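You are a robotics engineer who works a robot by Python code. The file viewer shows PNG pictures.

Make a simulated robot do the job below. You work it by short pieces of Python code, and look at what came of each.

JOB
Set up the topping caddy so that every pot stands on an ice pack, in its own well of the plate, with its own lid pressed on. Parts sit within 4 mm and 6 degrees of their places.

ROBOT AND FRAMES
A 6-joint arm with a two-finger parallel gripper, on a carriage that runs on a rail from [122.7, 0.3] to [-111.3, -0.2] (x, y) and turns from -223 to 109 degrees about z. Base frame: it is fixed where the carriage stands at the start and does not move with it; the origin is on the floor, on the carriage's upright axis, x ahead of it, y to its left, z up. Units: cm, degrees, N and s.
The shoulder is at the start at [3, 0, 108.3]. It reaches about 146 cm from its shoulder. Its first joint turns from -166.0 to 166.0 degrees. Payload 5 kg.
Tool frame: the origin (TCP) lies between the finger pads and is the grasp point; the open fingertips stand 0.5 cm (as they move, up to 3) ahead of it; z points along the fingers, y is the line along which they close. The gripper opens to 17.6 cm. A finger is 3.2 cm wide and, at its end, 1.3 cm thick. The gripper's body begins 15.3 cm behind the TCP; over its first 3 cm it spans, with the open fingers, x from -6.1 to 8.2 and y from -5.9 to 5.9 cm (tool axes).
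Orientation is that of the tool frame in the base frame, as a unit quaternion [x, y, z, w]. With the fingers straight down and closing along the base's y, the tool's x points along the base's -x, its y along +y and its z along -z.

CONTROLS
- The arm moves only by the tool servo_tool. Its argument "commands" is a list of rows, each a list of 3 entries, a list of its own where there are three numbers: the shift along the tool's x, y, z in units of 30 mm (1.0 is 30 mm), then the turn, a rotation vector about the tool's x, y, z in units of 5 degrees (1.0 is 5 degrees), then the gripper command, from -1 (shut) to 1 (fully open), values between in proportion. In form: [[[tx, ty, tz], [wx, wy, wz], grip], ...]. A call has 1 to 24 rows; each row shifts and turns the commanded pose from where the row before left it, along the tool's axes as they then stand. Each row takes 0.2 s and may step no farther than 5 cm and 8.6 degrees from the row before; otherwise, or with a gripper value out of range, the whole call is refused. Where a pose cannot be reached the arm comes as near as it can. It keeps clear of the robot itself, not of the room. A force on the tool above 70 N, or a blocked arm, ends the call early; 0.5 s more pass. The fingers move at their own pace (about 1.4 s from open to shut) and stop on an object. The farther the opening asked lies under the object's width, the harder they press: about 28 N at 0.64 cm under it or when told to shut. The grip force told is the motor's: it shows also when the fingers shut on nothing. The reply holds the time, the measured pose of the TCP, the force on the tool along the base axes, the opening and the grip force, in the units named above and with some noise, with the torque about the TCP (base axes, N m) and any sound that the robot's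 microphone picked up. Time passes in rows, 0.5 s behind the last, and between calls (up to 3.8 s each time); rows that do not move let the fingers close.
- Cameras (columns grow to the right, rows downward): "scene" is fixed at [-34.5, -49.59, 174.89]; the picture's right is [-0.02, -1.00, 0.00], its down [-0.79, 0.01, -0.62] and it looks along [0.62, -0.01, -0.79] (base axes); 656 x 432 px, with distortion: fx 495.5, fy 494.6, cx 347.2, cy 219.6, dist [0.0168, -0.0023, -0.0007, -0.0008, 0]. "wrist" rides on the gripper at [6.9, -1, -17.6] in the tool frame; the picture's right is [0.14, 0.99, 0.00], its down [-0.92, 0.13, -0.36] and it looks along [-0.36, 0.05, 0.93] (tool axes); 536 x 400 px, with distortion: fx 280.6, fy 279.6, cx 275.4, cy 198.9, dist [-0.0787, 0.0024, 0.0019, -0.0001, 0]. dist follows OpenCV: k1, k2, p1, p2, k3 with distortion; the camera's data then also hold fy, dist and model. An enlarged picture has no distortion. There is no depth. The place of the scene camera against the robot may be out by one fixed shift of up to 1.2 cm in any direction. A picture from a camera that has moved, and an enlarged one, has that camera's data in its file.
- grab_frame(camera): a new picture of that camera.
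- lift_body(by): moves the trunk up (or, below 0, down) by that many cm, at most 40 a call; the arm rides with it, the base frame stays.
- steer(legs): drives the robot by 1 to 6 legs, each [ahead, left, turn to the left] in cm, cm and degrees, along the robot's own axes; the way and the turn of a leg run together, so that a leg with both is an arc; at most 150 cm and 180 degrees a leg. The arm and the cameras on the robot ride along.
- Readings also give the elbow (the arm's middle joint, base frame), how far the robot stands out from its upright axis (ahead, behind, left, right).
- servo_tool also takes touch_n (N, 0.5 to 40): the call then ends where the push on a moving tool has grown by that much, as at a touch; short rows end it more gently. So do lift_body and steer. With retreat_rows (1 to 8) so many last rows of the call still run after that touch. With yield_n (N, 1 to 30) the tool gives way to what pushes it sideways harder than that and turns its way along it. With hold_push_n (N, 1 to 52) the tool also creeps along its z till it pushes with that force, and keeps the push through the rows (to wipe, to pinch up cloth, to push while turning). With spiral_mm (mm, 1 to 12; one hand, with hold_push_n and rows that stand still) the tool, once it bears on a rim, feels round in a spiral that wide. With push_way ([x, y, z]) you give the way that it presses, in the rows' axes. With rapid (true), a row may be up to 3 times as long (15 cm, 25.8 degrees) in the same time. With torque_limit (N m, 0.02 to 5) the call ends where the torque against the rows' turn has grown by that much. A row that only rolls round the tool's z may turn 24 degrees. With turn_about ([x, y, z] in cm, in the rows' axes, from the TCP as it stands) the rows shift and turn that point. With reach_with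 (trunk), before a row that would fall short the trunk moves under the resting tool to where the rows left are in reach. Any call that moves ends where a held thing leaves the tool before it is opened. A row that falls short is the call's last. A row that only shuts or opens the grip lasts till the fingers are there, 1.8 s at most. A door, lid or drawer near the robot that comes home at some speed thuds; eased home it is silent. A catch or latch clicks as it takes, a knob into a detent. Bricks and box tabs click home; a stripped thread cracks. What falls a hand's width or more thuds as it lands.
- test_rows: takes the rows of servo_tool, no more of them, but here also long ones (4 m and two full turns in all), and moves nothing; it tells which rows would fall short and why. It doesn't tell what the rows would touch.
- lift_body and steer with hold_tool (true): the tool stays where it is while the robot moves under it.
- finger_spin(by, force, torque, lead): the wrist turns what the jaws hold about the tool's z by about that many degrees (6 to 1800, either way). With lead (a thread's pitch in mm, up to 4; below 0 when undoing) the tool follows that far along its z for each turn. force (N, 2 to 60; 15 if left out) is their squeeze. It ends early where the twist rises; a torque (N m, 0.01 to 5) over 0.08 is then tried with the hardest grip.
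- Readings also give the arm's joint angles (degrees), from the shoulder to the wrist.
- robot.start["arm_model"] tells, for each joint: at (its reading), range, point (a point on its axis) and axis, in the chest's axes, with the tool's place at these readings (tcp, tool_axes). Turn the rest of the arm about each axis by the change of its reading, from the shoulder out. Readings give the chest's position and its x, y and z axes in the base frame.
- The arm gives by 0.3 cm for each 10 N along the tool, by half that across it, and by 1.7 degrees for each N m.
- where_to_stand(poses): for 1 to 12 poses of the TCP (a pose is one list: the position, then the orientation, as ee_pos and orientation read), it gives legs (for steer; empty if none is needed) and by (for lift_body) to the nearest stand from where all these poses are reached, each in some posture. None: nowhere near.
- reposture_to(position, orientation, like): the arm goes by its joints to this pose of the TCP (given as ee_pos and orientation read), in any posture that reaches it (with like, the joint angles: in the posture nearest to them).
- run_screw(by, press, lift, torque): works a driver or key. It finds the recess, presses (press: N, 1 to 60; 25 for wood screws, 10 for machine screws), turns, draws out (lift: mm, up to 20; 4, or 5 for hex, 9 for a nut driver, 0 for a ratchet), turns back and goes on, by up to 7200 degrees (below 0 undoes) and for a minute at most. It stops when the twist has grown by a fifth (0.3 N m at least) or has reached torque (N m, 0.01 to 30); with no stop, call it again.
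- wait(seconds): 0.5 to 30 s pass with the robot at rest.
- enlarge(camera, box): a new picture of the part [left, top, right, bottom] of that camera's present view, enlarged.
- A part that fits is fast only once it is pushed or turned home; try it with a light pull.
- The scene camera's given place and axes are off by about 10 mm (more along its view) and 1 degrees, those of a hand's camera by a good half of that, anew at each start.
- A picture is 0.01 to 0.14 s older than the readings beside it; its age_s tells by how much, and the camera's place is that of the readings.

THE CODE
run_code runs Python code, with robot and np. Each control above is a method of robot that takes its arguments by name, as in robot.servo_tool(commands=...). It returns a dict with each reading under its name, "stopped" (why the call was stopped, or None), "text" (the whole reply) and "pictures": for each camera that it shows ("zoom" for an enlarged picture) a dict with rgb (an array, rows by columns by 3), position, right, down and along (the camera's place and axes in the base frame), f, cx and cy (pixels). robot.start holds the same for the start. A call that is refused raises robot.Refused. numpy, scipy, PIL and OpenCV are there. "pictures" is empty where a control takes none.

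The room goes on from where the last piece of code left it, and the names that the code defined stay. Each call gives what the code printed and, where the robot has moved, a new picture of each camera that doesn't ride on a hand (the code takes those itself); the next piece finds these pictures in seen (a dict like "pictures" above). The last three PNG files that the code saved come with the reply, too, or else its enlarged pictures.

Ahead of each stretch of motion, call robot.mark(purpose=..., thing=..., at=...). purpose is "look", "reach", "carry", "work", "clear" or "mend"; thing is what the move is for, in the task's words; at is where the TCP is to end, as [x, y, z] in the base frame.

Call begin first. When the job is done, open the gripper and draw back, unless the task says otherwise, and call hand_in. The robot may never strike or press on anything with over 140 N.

Request:
begin()

```text
The code runs in /workdir/runs/start0.
t: 0.0
ee_pos: [-5.75, -85.02, 118.64]
orientation: [-0.001, 1.0, -0.001, 0.0]
wrist_force: [0.3, 0.5, -0.1]
moment: [0.02, -0.01, 0.02]
grip_width: 17.58
grip_force: 0.1
joint angles: [95.8, 32.9, 0.0, 73.1, 0.0, 74.1, -95.8]
elbow: [-0.99, -38.9, 160.53]
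trunk travel left (down, up): [-5.0, 30.0]
robot x, y, heading: [0.36, -0.01, -0.1]
stands out: [145.7, 134.3, 32.2, 97.0]
chest position: [-0.08, 0.15, 108.3]
chest axes: [[1.0, 0.0, 0.0], [0.0, 1.0, 0.0], [0.0, 0.0, 1.0]]
at 0 s; pictures: scene
```

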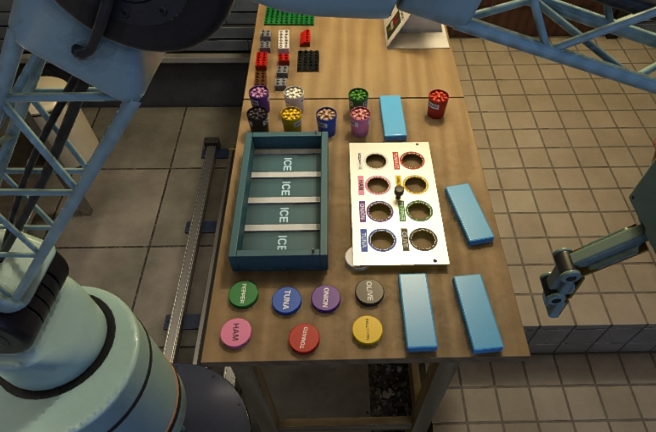

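```python
import json
from PIL import Image
print({k:v for k,v in robot.start.items() if k not in('pictures','text')})
p=robot.start['pictures']
for k in p: print(k,{a:b for a,b in p[k].items() if a!='rgb'})
r=robot.enlarge(camera='scene',box=[220,70,460,228])
r=robot.enlarge(camera='scene',box=[330,130,510,280])
r=robot.enlarge(camera='scene',box=[200,240,420,370])
```

```text
{'stopped': None, 't': 0.0, 'ee_pos': [-5.75, -85.02, 118.64], 'orientation': [-0.001, 1.0, -0.001, 0.0], 'wrist_force': [0.3, 0.5, -0.1], 'moment': [0.02, -0.01, 0.02], 'grip_width': 17.58, 'grip_force': 0.1, 'joint angles': [95.8, 32.9, 0.0, 73.1, 0.0, 74.1, -95.8], 'elbow': [-0.99, -38.9, 160.53], 'trunk travel left (down, up)': [-5.0, 30.0], 'robot x, y, heading': [0.36, -0.01, -0.1], 'stands out': [145.7, 134.3, 32.2, 97.0], 'chest position': [-0.08, 0.15, 108.3], 'chest axes': [[1.0, 0.0, 0.0], [0.0, 1.0, 0.0], [0.0, 0.0, 1.0]], 'arm_model': {'at': [95.82, 32.85, 0.0, 73.07, 0.0, 74.08, -95.82], 'range': [[-164.0, 164.0], [-84.0, 118.0], [0.0, 0.0], [2.0, 147.0], [-164.0, 164.0], [-115.0, 115.0], [-172.0, 172.0]], 'point': [[3.0, 0.0, -17.8], [3.0, 0.0, 0.0], [1.93, -10.52, 16.37], [-0.96, -38.82, 52.13], [-2.55, -54.45, 52.33], [-5.67, -85.05, 43.55], [-5.67, -85.05, 36.55]], 'axis': [[0.0, 0.0, -1.0], [0.9948, -0.1014, 0.0], [0.0, 0.0, 0.0], [0.9948, -0.1014, 0.0], [-0.0975, -0.9567, -0.2743], [0.9948, -0.1014, -0.0001], [-0.0001, 0.0, -1.0]], 'slides': [False, False, False, False, False, False, False], 'tcp': [-5.67, -85.05, 10.25], 'tool_axes': [[-1.0, 0.0, 0.0001], [0.0, 1.0, 0.0], [-0.0001, 0.0, -1.0]]}}
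scene {'position': array([-34.5 , -49.59, 174.89]), 'right': array([-0.0172, -0.9999,  0.    ]), 'down': array([-0.7882,  0.0136, -0.6152]), 'along': array([ 0.6151, -0.0106, -0.7884]), 'f': 495.5, 'cx': 347.2, 'cy': 219.6, 'fy': 494.6, 'dist': array([ 0.0168, -0.0023, -0.0007, -0.0008,  0.    ]), 'model': 'radial', 'age_s': 0.051}
wrist {'position': array([-12.58, -86.04, 136.07]), 'right': array([-1.385e-01,  9.904e-01, -3.000e-04]), 'down': array([0.9234, 0.1292, 0.3614]), 'along': array([ 0.358 ,  0.0498, -0.9324]), 'f': 280.6, 'cx': 275.4, 'cy': 198.9, 'fy': 279.6, 'dist': array([-0.0787,  0.0024,  0.0019, -0.0001,  0.    ]), 'model': 'radial', 'age_s': 0.038}
at 0 s; pictures: 002_zoom.png, 003_zoom.png, 004_zoom.png
```

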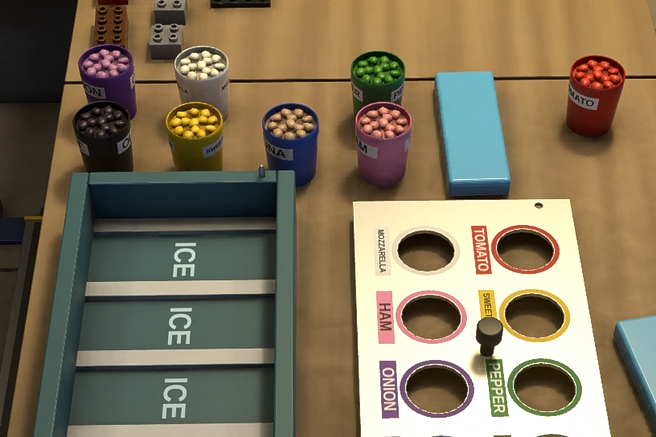

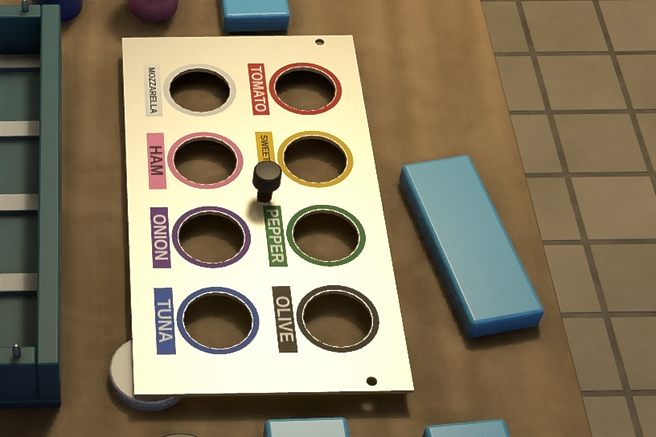

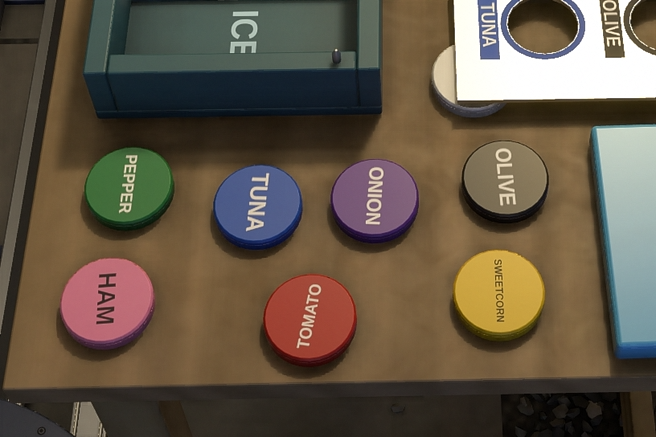

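```python
import cv2, os
def save(name,rgb,scale=1):
    im=Image.fromarray(np.asarray(rgb).astype(np.uint8))
    if scale!=1: im=im.resize((int(im.width*scale),int(im.height*scale)),Image.LANCZOS)
    im.save(name)
w0=robot.grab_frame(camera='wrist')['pictures']['wrist']
save('w0.png',w0['rgb'],2)
s0=robot.grab_frame(camera='scene')['pictures']['scene']
save('s0.png',s0['rgb'],2)
z=robot.enlarge(camera='scene',box=[215,120,345,280])['pictures']['zoom']
print({a:b for a,b in z.items() if a!='rgb'},z['rgb'].shape)
save('z0.png',z['rgb'],2)
print(os.getcwd())
```

```text
{'position': array([-34.5 , -49.59, 174.89]), 'right': array([-0.0172, -0.9999,  0.    ]), 'down': array([-0.7882,  0.0136, -0.6152]), 'along': array([ 0.6151, -0.0106, -0.7884]), 'f': 1352.6, 'cx': 511.0, 'cy': 272.0, 'age_s': 0.051} (437, 656, 3)
/workdir/runs/start0
at 0 s; pictures: w0.png, s0.png, z0.png
```

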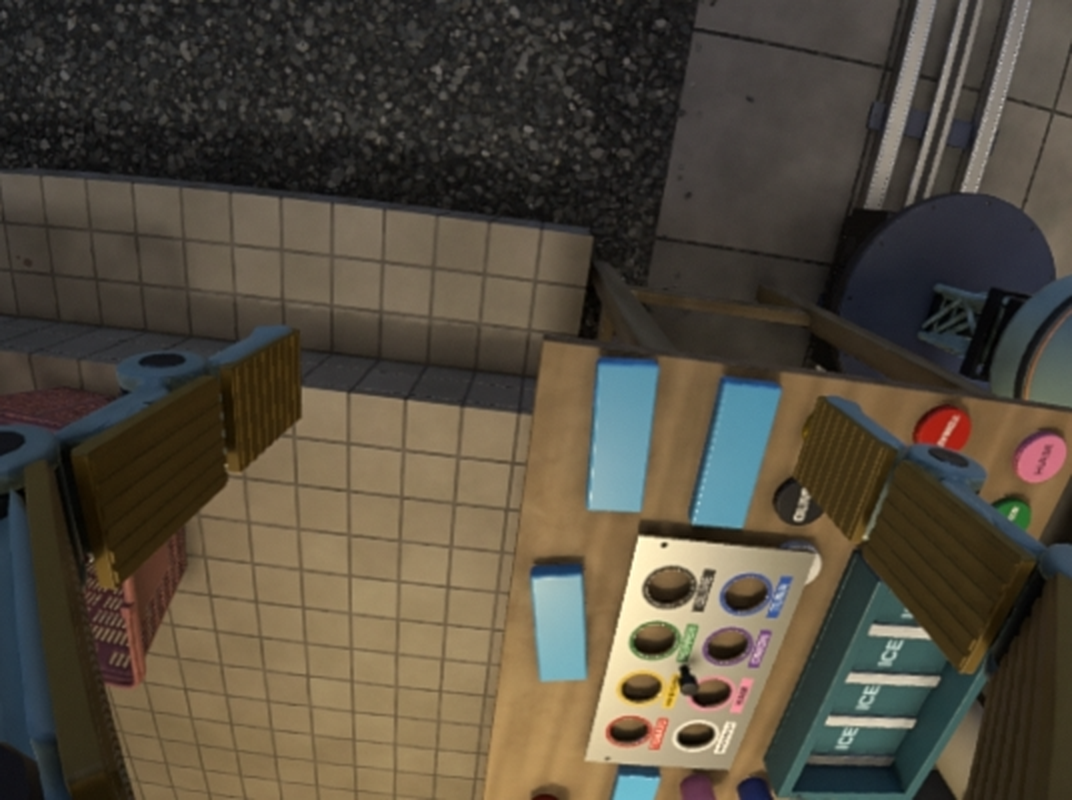

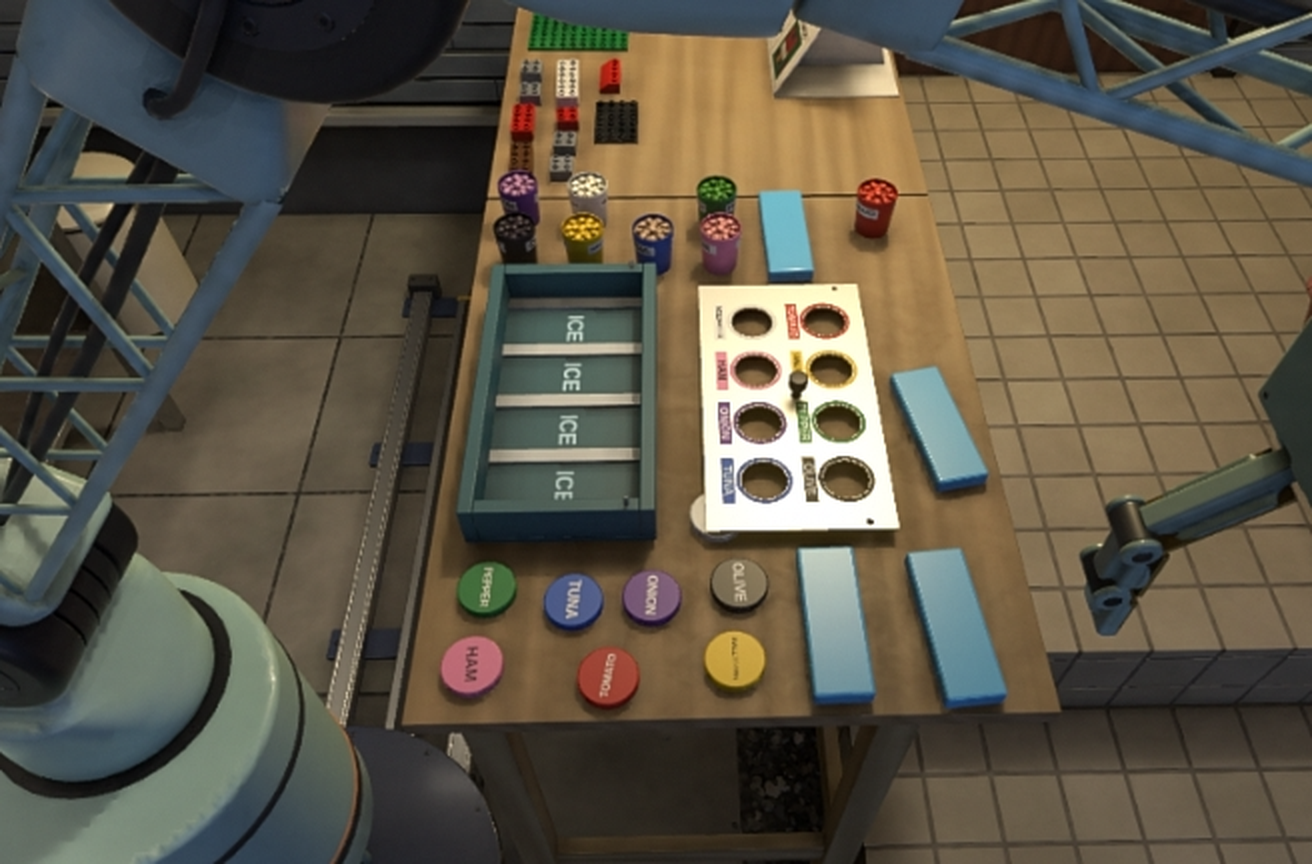

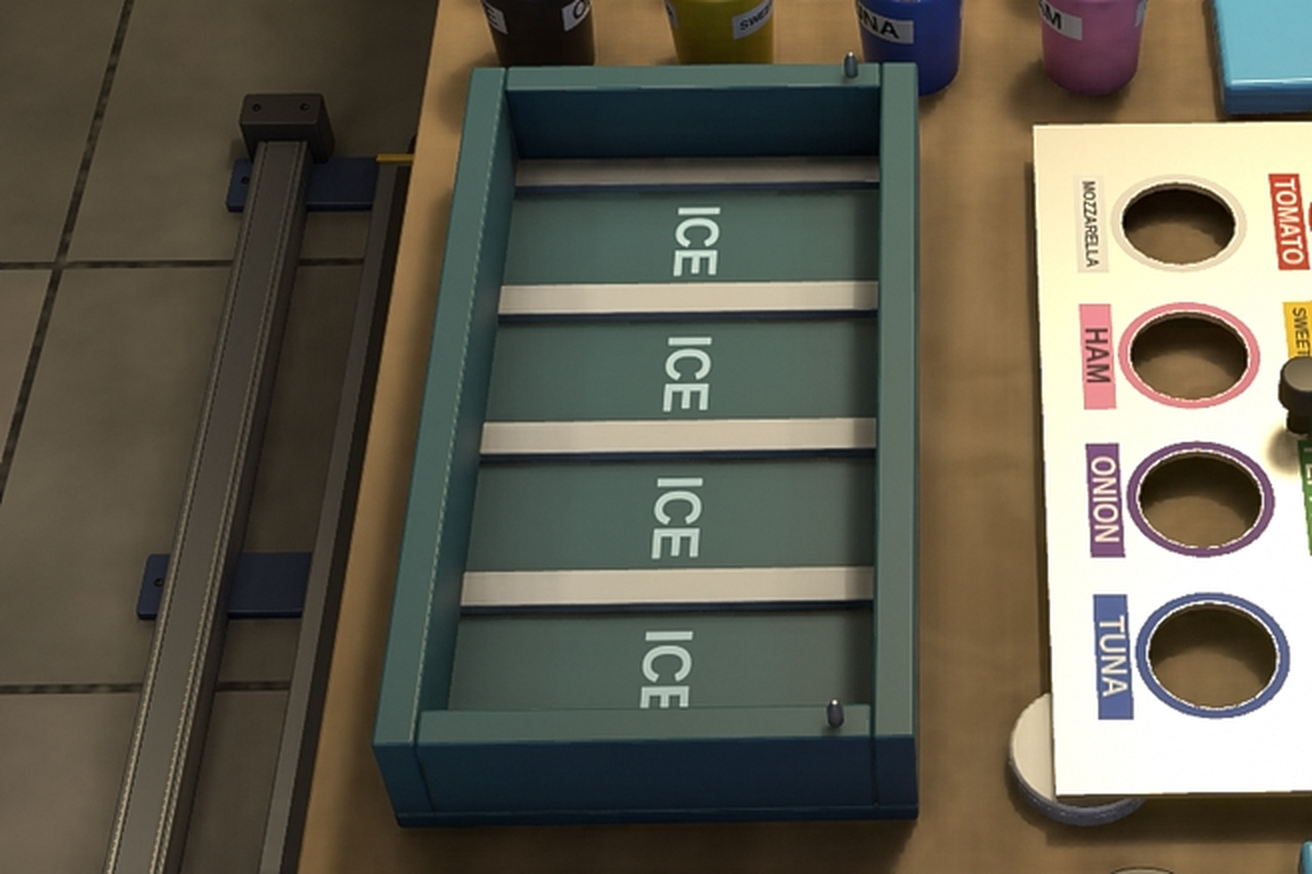

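```python
z=robot.enlarge(camera='scene',box=[335,215,465,290])['pictures']['zoom']
save('z1.png',z['rgb'],2)
z=robot.enlarge(camera='wrist',box=[260,250,440,400])['pictures']['zoom']
save('z2.png',z['rgb'],2)
z=robot.enlarge(camera='scene',box=[340,130,450,215])['pictures']['zoom']
save('z3.png',z['rgb'],2)
```

```text
at 0 s; pictures: z1.png, z2.png, z3.png
```

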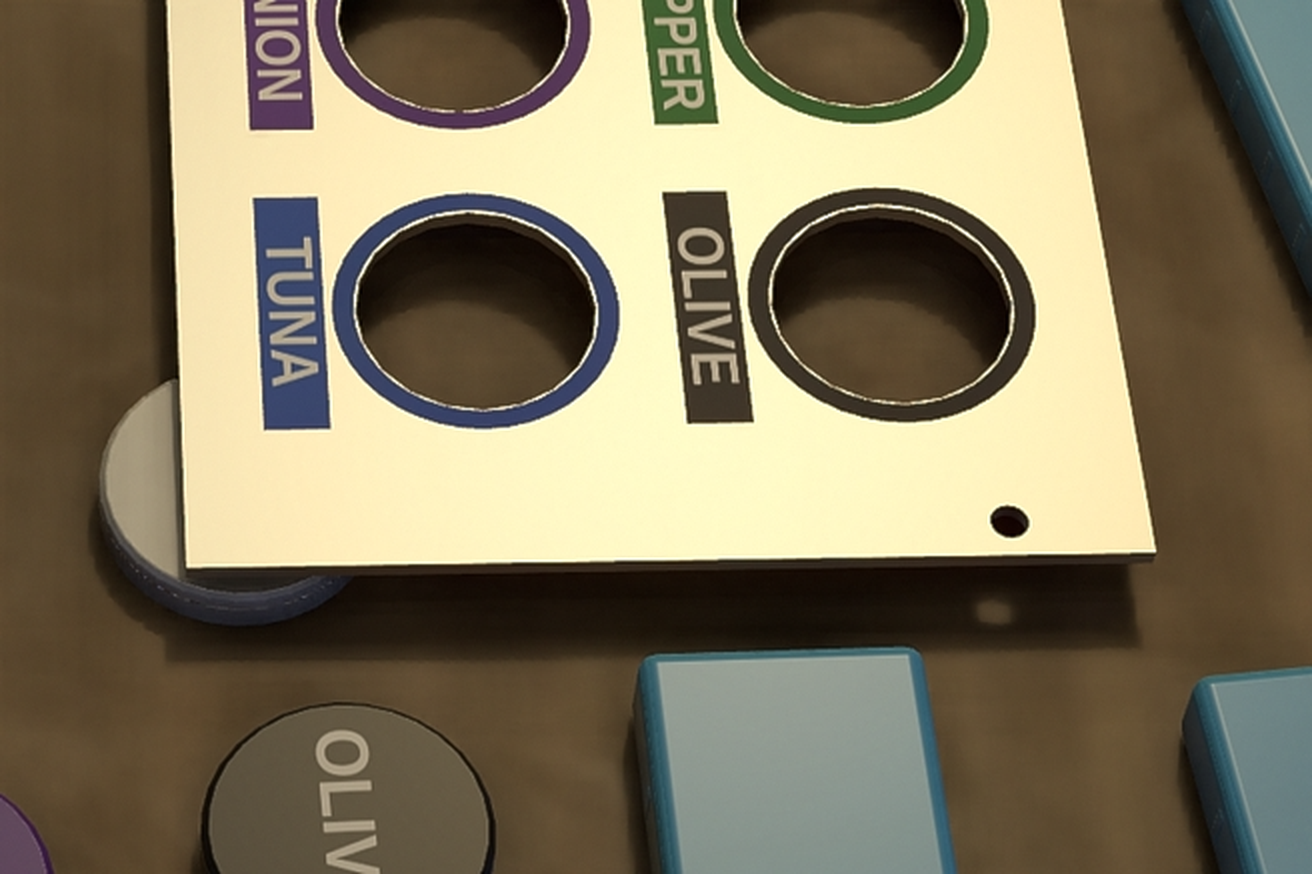

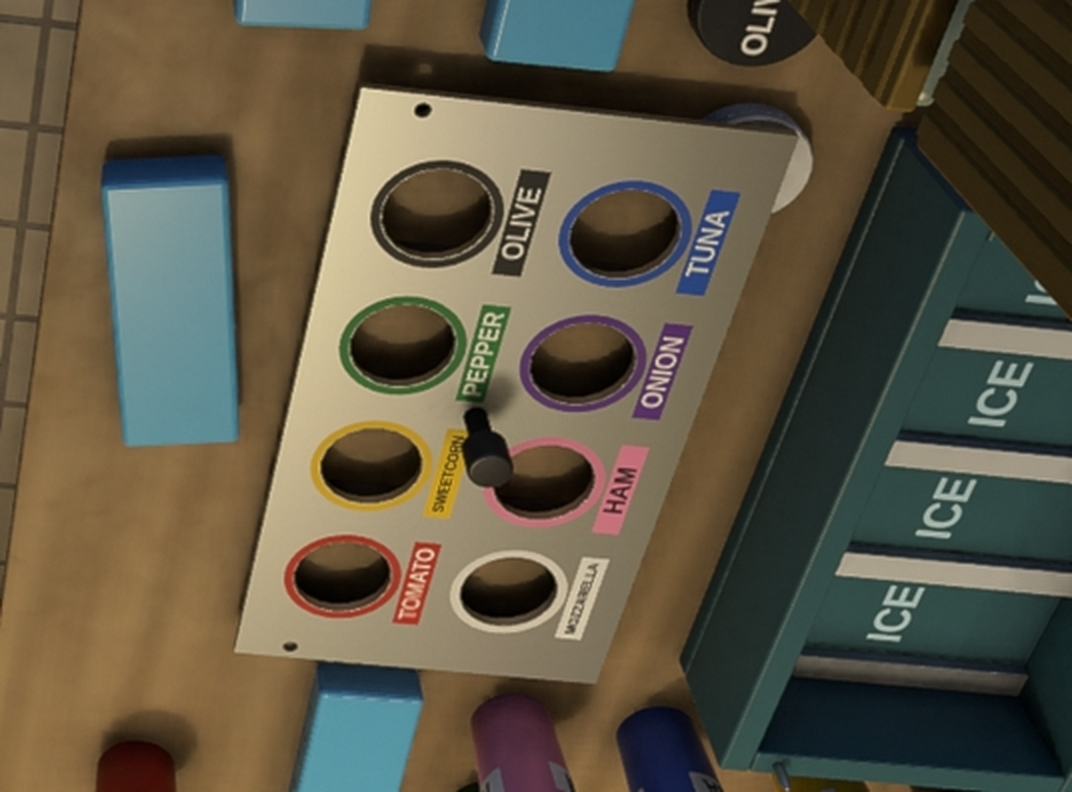

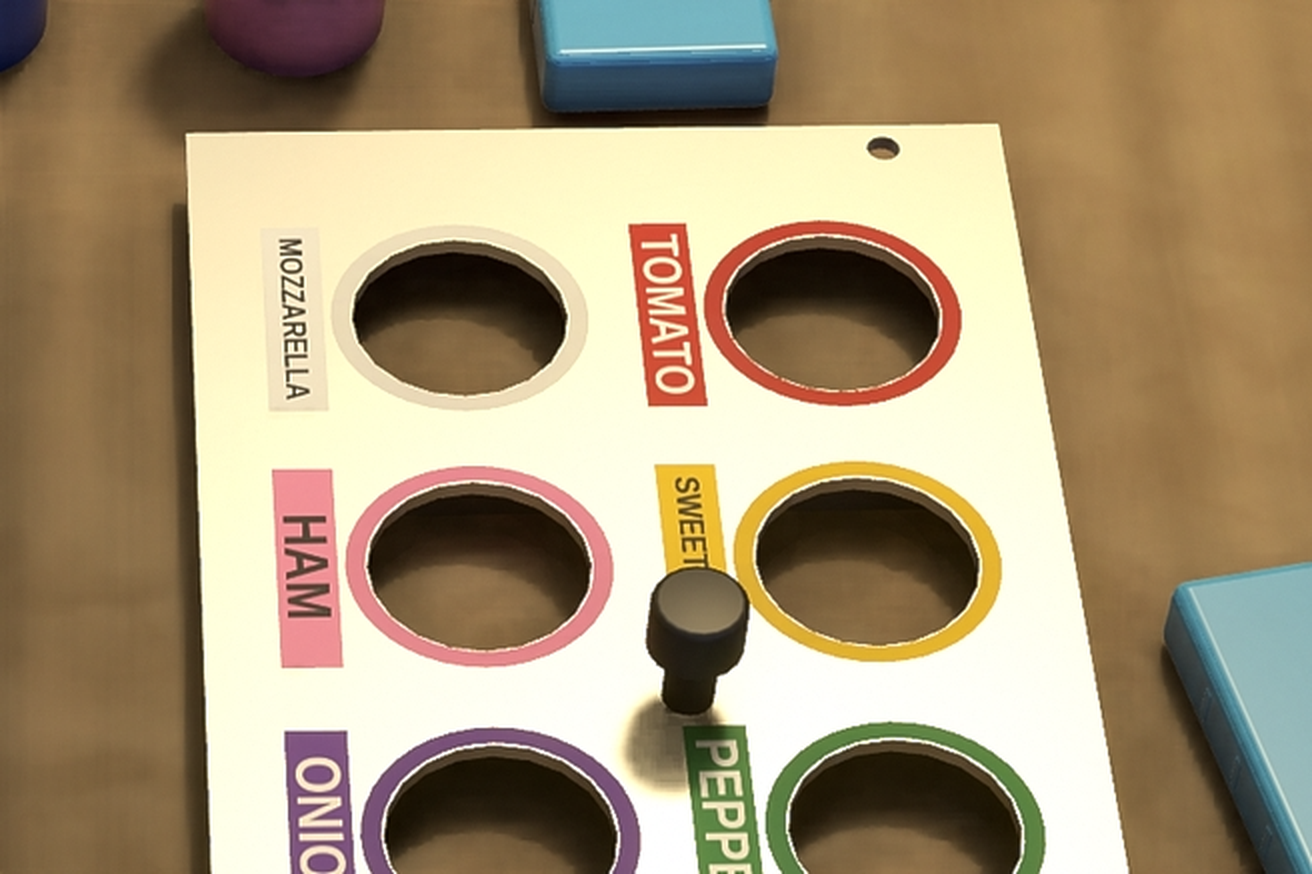

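```python
lib = r'''
import numpy as np, cv2
from PIL import Image
from scipy.spatial.transform import Rotation as Rot
from scipy.optimize import least_squares
np.set_printoptions(precision=2,suppress=True,linewidth=150)
def camR(p):
    R=np.stack([p['right'],p['down'],p['along']],1).astype(float)
    U,_,Vt=np.linalg.svd(R); return U@Vt
def Kd(p):
    K=np.array([[p['f'],0,p['cx']],[0,p.get('fy',p['f']),p['cy']],[0,0,1.]])
    d=np.array(p.get('dist',np.zeros(5)),float) if p.get('dist') is not None else np.zeros(5)
    return K,d
def norm_xy(p,uv):
    K,d=Kd(p); uv=np.array(uv,float).reshape(-1,1,2)
    return cv2.undistortPointsIter(uv,K,d,None,None,(cv2.TERM_CRITERIA_COUNT|cv2.TERM_CRITERIA_EPS,50,1e-9)).reshape(-1,2)
def rays(p,uv):
    n=norm_xy(p,uv); d=np.c_[n,np.ones(len(n))]@camR(p).T
    return d/np.linalg.norm(d,axis=1)[:,None]
def onz(p,uv,z):
    d=rays(p,uv); o=np.array(p['position'],float)
    P=o+d*((z-o[2])/d[:,2])[:,None]
    return P[0] if np.ndim(uv)==1 else P
def proj(p,P):
    K,d=Kd(p); X=(np.array(P,float).reshape(-1,3)-p['position'])@camR(p)
    uv=cv2.projectPoints(X,np.zeros(3),np.zeros(3),K,d)[0].reshape(-1,2)
    return uv[0] if np.ndim(P)==1 else uv
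def tri(obs):
    A=np.zeros((3,3));b=np.zeros(3);L=[]
    for p,uv in obs:
        d=rays(p,uv)[0];o=np.array(p['position'],float);M=np.eye(3)-np.outer(d,d);A+=M;b+=M@o;L.append((M,o))
    X=np.linalg.solve(A,b)
    return X,max(np.linalg.norm(M@(X-o)) for M,o in L)
def D(u,v,s=2): return ((u+0.5)/s-0.5,(v+0.5)/s-0.5)
'''
open('lib.py','w').write(lib); exec(lib)
Z={}
Z['s1']=robot.enlarge(camera='scene',box=[335,215,465,290])['pictures']['zoom']
Z['w2']=robot.enlarge(camera='wrist',box=[260,250,440,400])['pictures']['zoom']
Z['s3']=robot.enlarge(camera='scene',box=[340,130,450,215])['pictures']['zoom']
Z['s0']=robot.enlarge(camera='scene',box=[215,120,345,280])['pictures']['zoom']
for n,o in {'plate near-left':[(Z['s1'],D(186,569)),(Z['w2'],D(798,135))],
 'plate near-right':[(Z['s1'],D(1156,552)),(Z['w2'],D(361,88))],
 'plate far-left':[(Z['s3'],D(186,133)),(Z['w2'],D(596,683))],
 'plate far-right':[(Z['s3'],D(999,124)),(Z['w2'],D(234,652))],
 'hole near':[(Z['s1'],D(1009,521)),(Z['w2'],D(422,110))],
 'hole far':[(Z['s3'],D(883,148)),(Z['w2'],D(290,646))],
 'knob top':[(Z['s3'],D(700,601)),(Z['w2'],D(490,468))],
 'pin far':[(Z['s0'],D(850,55)),(Z['w2'],D(790,790))],
 'table corner':[(s0,D(1060,712)),(w0,D(545,338))],
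 'ice corner':[(Z['s3'],D(1180,585)),(Z['w2'],D(236,440))],
 'rib':[(Z['s0'],D(879,281)),(Z['w2'],D(836,573))],
 }.items(): print(n,*tri(o))
```

```text
plate near-left [ 21.48 -51.85  86.23] 0.7053980271563727
plate near-right [ 21.37 -72.04  86.64] 0.6310815447173244
plate far-left [ 58.82 -51.45  85.98] 0.9042232952309733
plate far-right [ 58.95 -71.81  85.99] 0.8057458326906789
hole near [ 22.24 -69.1   86.53] 0.6528508023604326
hole far [ 58.15 -68.83  85.94] 0.8227531875057987
knob top [ 40.12 -62.6   89.3 ] 0.837177457566649
pin far [ 57.81 -43.1   91.38] 0.9045870521962102
table corner [  1.44 -84.58  85.75] 0.5692185165751535
ice corner [ 43.2  -74.21  86.3 ] 0.7499424876711083
rib [ 44.24 -44.59  90.23] 1.315601619981825
at 0 s; pictures: 012_zoom.png, 013_zoom.png, 014_zoom.png
```

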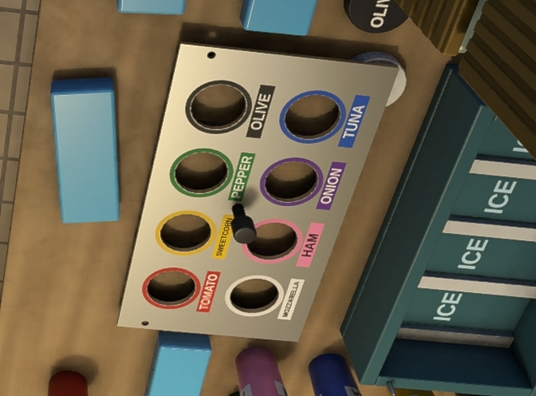

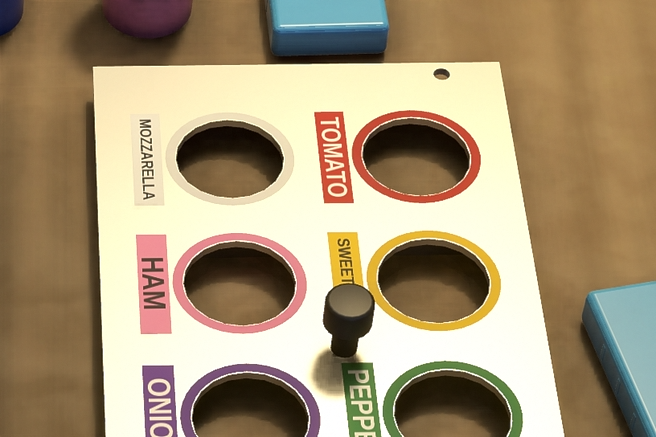

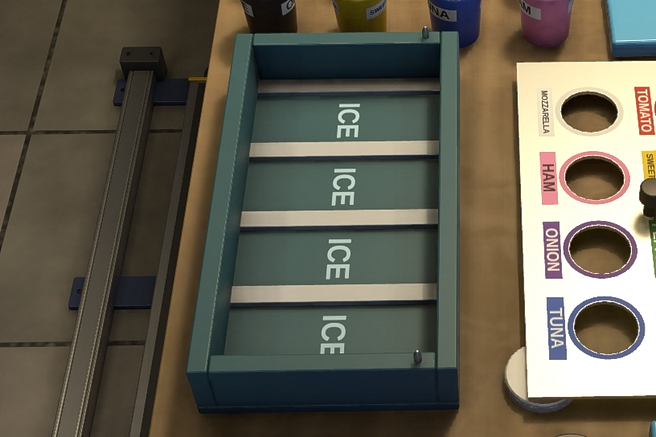

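```python
import time; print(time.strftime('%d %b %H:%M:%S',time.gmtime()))
lib2=r'''
def tiles(cam,box,zoom=5.0):
    W,H=(656,432) if cam=='scene' else (536,400)
    tw,th=W/zoom,H/zoom
    nx=max(1,int(np.ceil((box[2]-box[0]-tw)/(tw*0.92)))+1); ny=max(1,int(np.ceil((box[3]-box[1]-th)/(th*0.92)))+1)
    xs=np.linspace(box[0],box[2]-tw,nx) if nx>1 else [(box[0]+box[2]-tw)/2]
    ys=np.linspace(box[1],box[3]-th,ny) if ny>1 else [(box[1]+box[3]-th)/2]
    out=[]
    for y in ys:
        for x in xs:
            x=min(max(0,x),W-tw);y=min(max(0,y),H-th)
            out.append(robot.enlarge(camera=cam,box=[int(round(x)),int(round(y)),int(round(x+tw)),int(round(y+th))])['pictures']['zoom'])
    return out
def fproj(p,P):
    X=(P-p['position'])@camR(p); K,d=Kd(p)
    x=X[...,0]/X[...,2];y=X[...,1]/X[...,2];r2=x*x+y*y
    k=1+d[0]*r2+d[1]*r2*r2+d[4]*r2**3
    xd=x*k+2*d[2]*x*y+d[3]*(r2+2*x*x); yd=y*k+d[2]*(r2+2*y*y)+2*d[3]*x*y
    return K[0,0]*xd+K[0,2],K[1,1]*yd+K[1,2]
def ortho(ts,xr,yr,z,s=15):
    # picture: up=+x, left=+y
    if isinstance(ts,dict): ts=[ts]
    xs=xr[1]-(np.arange(int((xr[1]-xr[0])*s)))/s; ys=yr[1]-(np.arange(int((yr[1]-yr[0])*s)))/s
    X,Y=np.meshgrid(xs,ys,indexing='ij'); P=np.stack([X,Y,np.full_like(X,z)],-1)
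    out=np.zeros(X.shape+(3,),np.uint8); best=np.zeros(X.shape)
    for p in ts:
        u,v=fproj(p,P); h,w=p['rgb'].shape[:2]
        m=np.minimum(np.minimum(u,w-1-u),np.minimum(v,h-1-v))
        im=cv2.remap(np.ascontiguousarray(p['rgb']).astype(np.uint8),u.astype(np.float32),v.astype(np.float32),cv2.INTER_CUBIC)
        k=m>best; out[k]=im[k]; best[k]=m[k]
    return out
def grid(im,xr,yr,s,step=5):
    im=im.copy()
    for x in np.arange(np.ceil(xr[0]/step)*step,xr[1],step):
        v=int(round((xr[1]-x)*s)); im[v:v+1,::3]=(255,255,255); cv2.putText(im,'%g'%x,(2,v-2),0,0.45,(255,255,0),1)
    for y in np.arange(np.ceil(yr[0]/step)*step,yr[1],step):
        u=int(round((yr[1]-y)*s)); im[::3,u:u+1]=(255,255,255); cv2.putText(im,'%g'%y,(u+2,12),0,0.45,(255,255,0),1)
    return im
'''
open('lib2.py','w').write(lib2); exec(lib2)
S0=tiles('scene',[198,76,532,368],5.0); print(len(S0),S0[0]['f'])
W0=tiles('wrist',[255,160,536,400],4.0); print(len(W0))
xr=(-3,82);yr=(-88,-15)
save('o1.png',grid(ortho(S0,xr,yr,86,14),xr,yr,14))
save('o2.png',grid(ortho(W0,xr,yr,86,14),xr,yr,14))
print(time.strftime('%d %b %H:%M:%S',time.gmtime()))
```

```text
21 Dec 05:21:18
12 2487.5
9
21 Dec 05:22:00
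at 0 s; pictures: o1.png, o2.png
```

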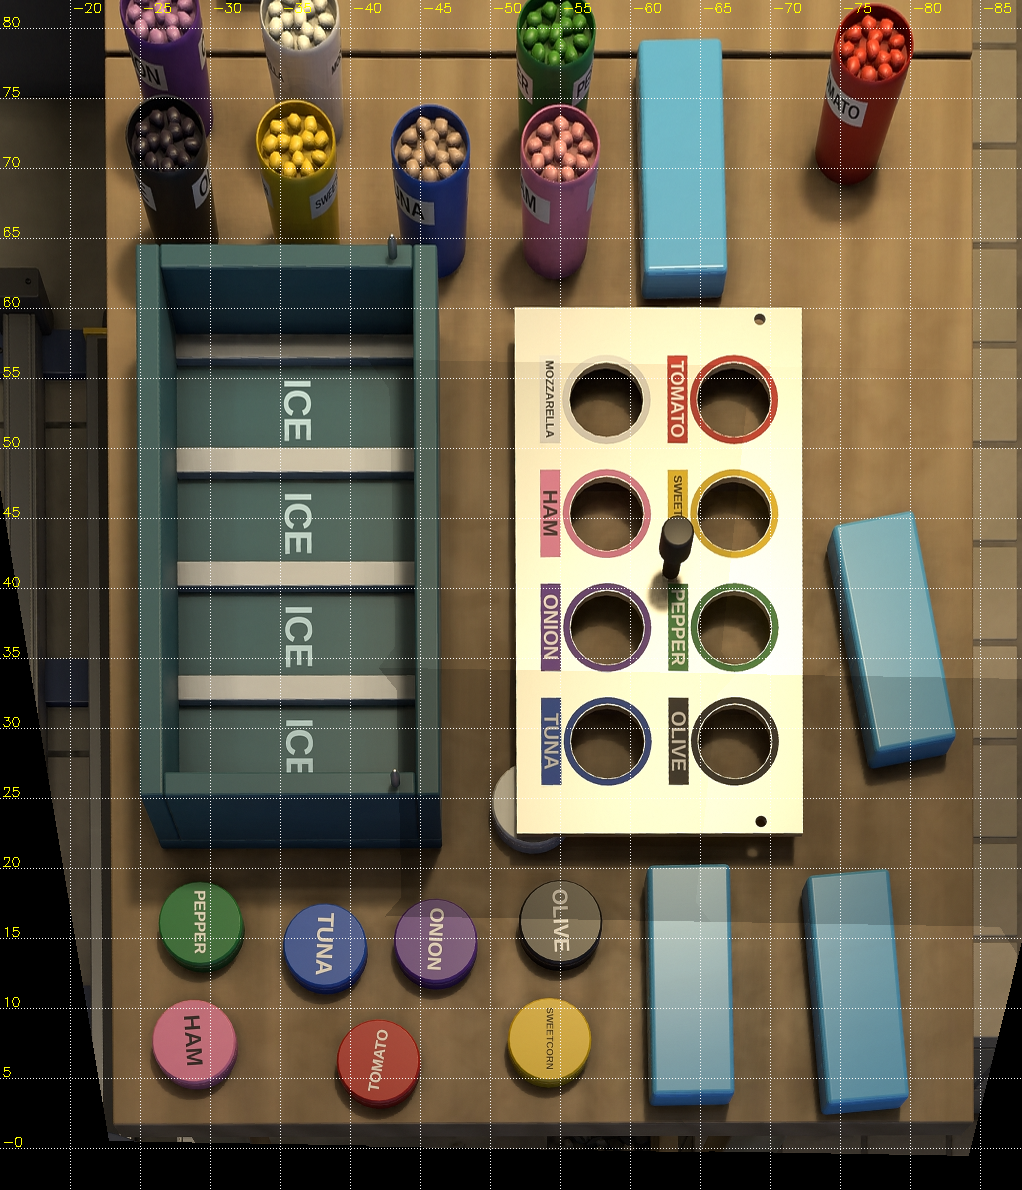

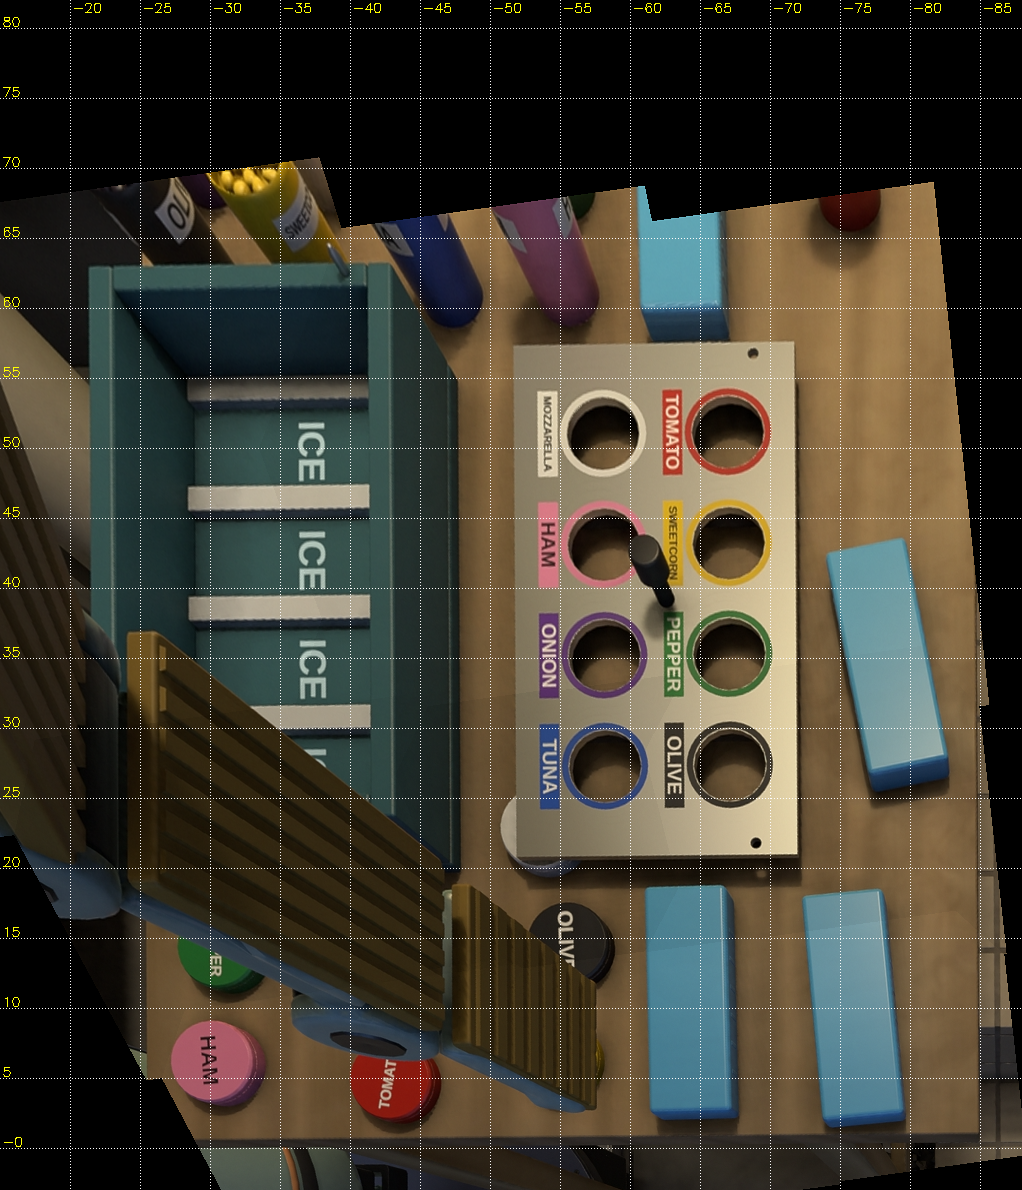

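```python
Z['f_s']=robot.enlarge(camera='scene',box=[520,200,656,330])['pictures']['zoom']
Z['f_l']=robot.enlarge(camera='wrist',box=[0,140,200,320])['pictures']['zoom']
Z['f_r']=robot.enlarge(camera='wrist',box=[370,180,536,350])['pictures']['zoom']
for k in('f_s','f_l','f_r'):
    im=(255*(Z[k]['rgb']/255.)**0.7); save(k+'.png',im,2)
```

```text
at 0 s; pictures: f_s.png, f_l.png, f_r.png
```

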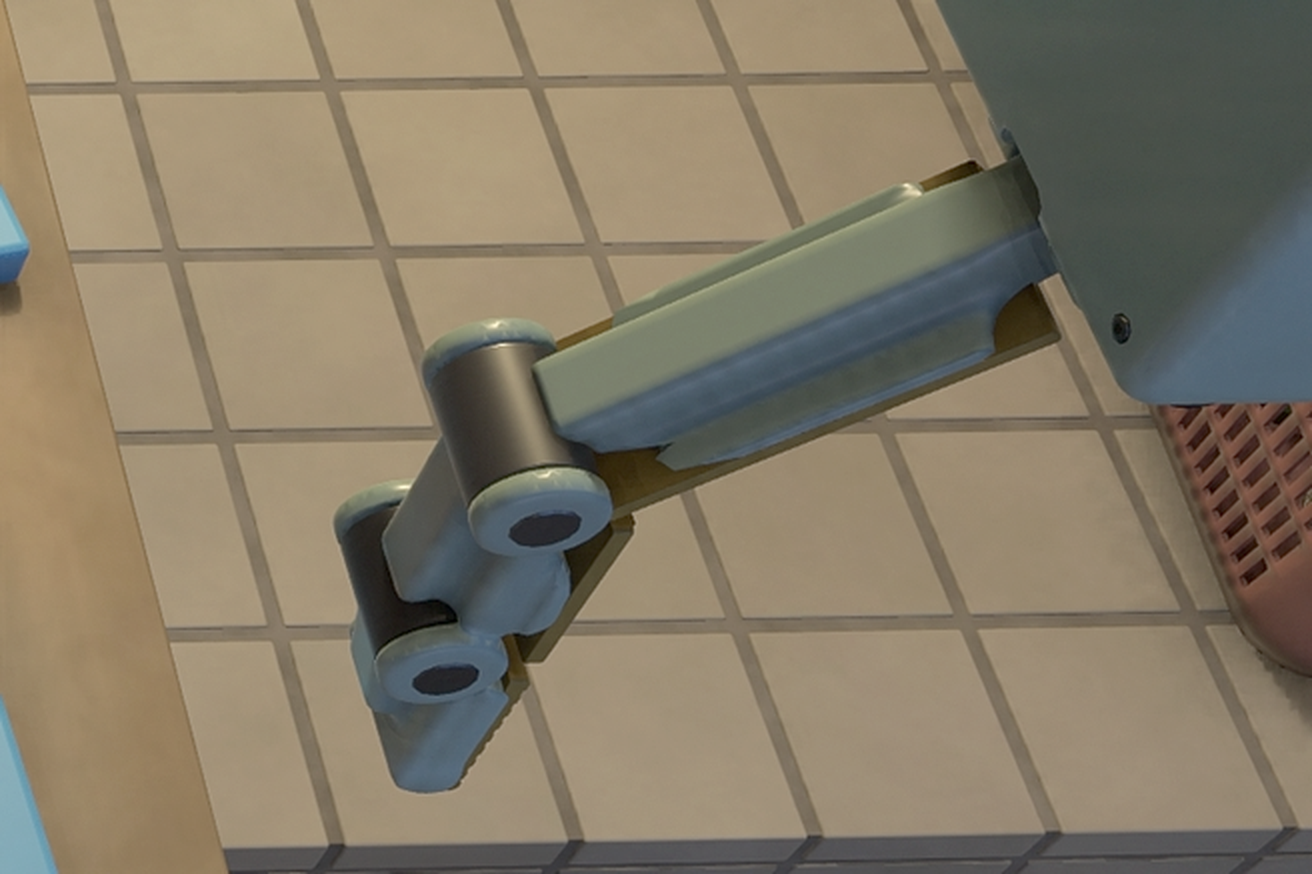

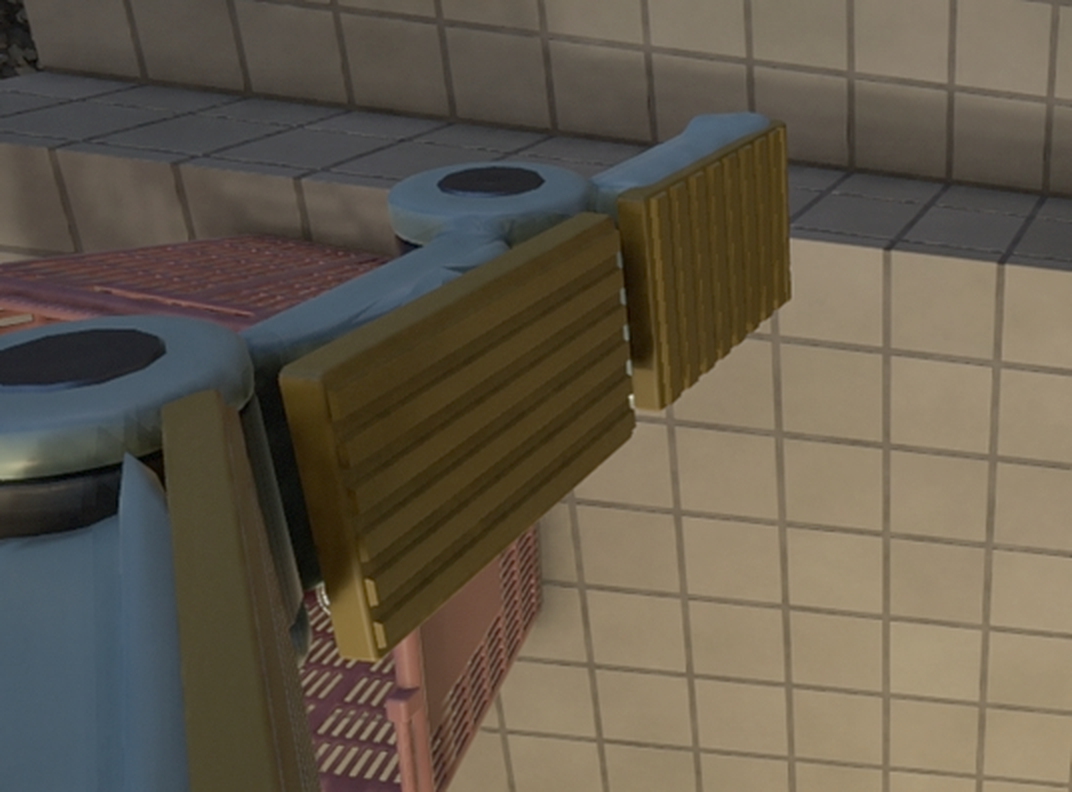

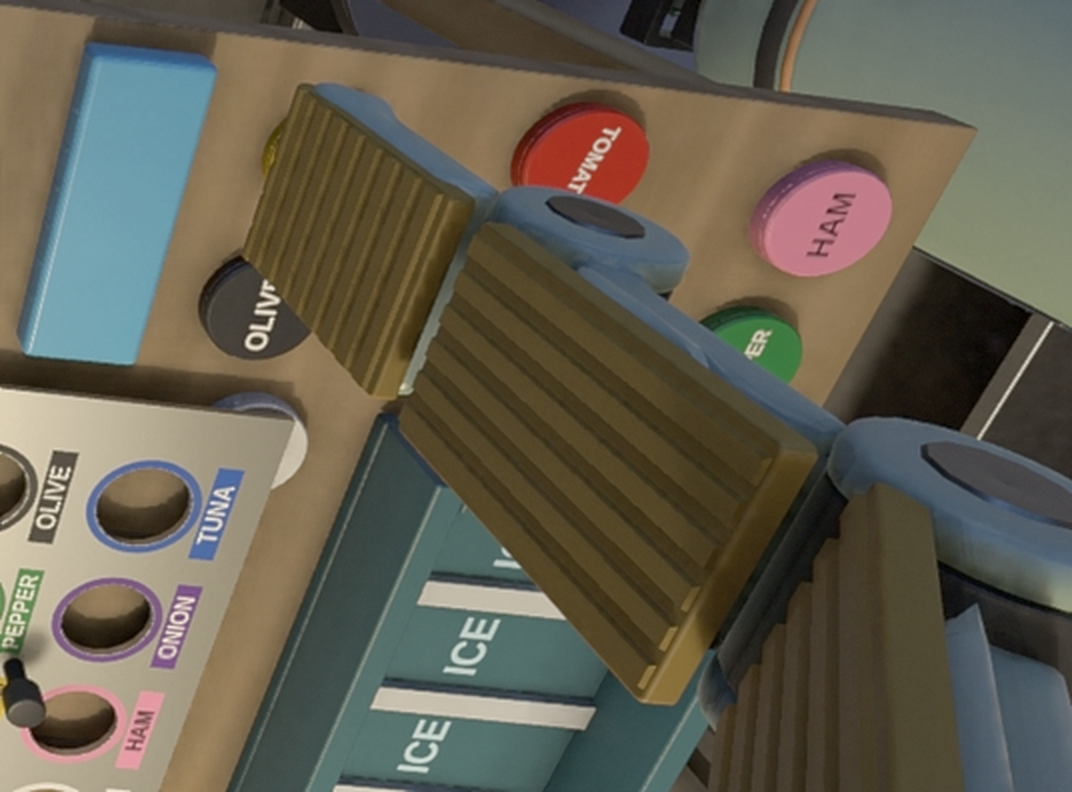

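```python
st=robot.start
def pose(r): return np.array(r['ee_pos'],float),Rot.from_quat(r['orientation']).as_matrix()
p0,R0=pose(st)
def tool_hit(p,uv,axis,val,P=p0,R=R0):
    o=R.T@(p['position']-P); d=R.T@rays(p,uv)[0]
    return o+d*(val-o[axis])/d[axis]
print('cam in tool',R0.T@(w0['position']-p0))
for n,k,uv,y in [('L tip top','f_l',(786,124),-8.79),('L tip bot','f_l',(791,299),-8.79),('L dist root top','f_l',(655,197),-8.79),('L dist root bot','f_l',(664,408),-8.79),
  ('L mid root top','f_l',(330,385),-8.79),('L mid root bot','f_l',(384,650),-8.79),
  ('R tip top','f_r',(300,87),8.79),('R tip bot','f_r',(243,256),8.79),('R dist root top','f_r',(450,200),8.79),('R dist root bot','f_r',(368,395),8.79),('R mid root top','f_r',(778,450),8.79),('R mid root bot','f_r',(640,697),8.79)]:
    print(n,tool_hit(Z[k],D(*uv),1,y))
for n,k,uv in [('L knuckle c','f_l',(490,181)),('L knuckle out','f_l',(388,205)),('L tip back','f_l',(697,115)),('L knuckle2 c','f_l',(60,358)),('R knuckle c','f_r',(595,216)),('R knuckle out','f_r',(689,252)),('R tip back','f_r',(385,100))]:
    print(n,tool_hit(Z[k],D(*uv),0,1.6),tool_hit(Z[k],D(*uv),0,1.9))
for n,uv in [('knuckle c',(445,679)),('knuckle out',(376,668)),('knuckle in',(507,660)),('knuckle2 c',(545,528)),('k2 out',(468,512)),('k2 in',(611,505)),('tip out',(398,785)),('tip in',(462,785)),('root',(1040,250))]:
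    print('scene',n,tool_hit(Z['f_s'],D(*uv),0,1.7))
```

```text
cam in tool [  6.83  -1.04 -17.43]
L tip top [ 1.12 -8.79  0.79]
L tip bot [-2.12 -8.79  0.79]
L dist root top [ 1.17 -8.79 -3.35]
L dist root bot [-1.96 -8.79 -3.52]
L mid root top [ 1.17 -8.79 -8.73]
L mid root bot [-1.78 -8.79 -8.71]
R tip top [ 1.49  8.79 -0.27]
R tip bot [-1.57  8.79 -0.27]
R dist root top [ 1.54  8.79 -4.34]
R dist root bot [-1.44  8.79 -4.27]
R mid root top [ 1.59  8.79 -9.2 ]
R mid root bot [-1.28  8.79 -9.21]
L knuckle c [  1.6  -10.08  -4.58] [ 1.9  -9.56 -5.32]
L knuckle out [  1.6  -10.48  -5.67] [ 1.9  -9.94 -6.34]
L tip back [ 1.6  -9.43 -0.87] [ 1.9  -8.95 -1.82]
L knuckle2 c [  1.6  -10.24  -9.45] [ 1.9  -9.71 -9.91]
R knuckle c [ 1.6  10.62 -4.4 ] [ 1.9   9.96 -5.14]
R knuckle out [ 1.6  11.25 -5.16] [ 1.9  10.54 -5.86]
R tip back [ 1.6   9.89 -0.74] [ 1.9   9.26 -1.69]
scene knuckle c [ 1.7  11.18 -6.04]
scene knuckle out [ 1.7  12.49 -6.47]
scene knuckle in [ 1.7  10.34 -6.67]
scene knuckle2 c [  1.7   11.22 -10.95]
scene k2 out [  1.7   12.62 -11.48]
scene k2 in [  1.7   10.42 -11.61]
scene tip out [ 1.7  10.73 -2.13]
scene tip in [ 1.7   9.56 -2.08]
scene root [  1.7    6.84 -18.29]
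at 0 s; pictures: none, as the robot has not moved
```

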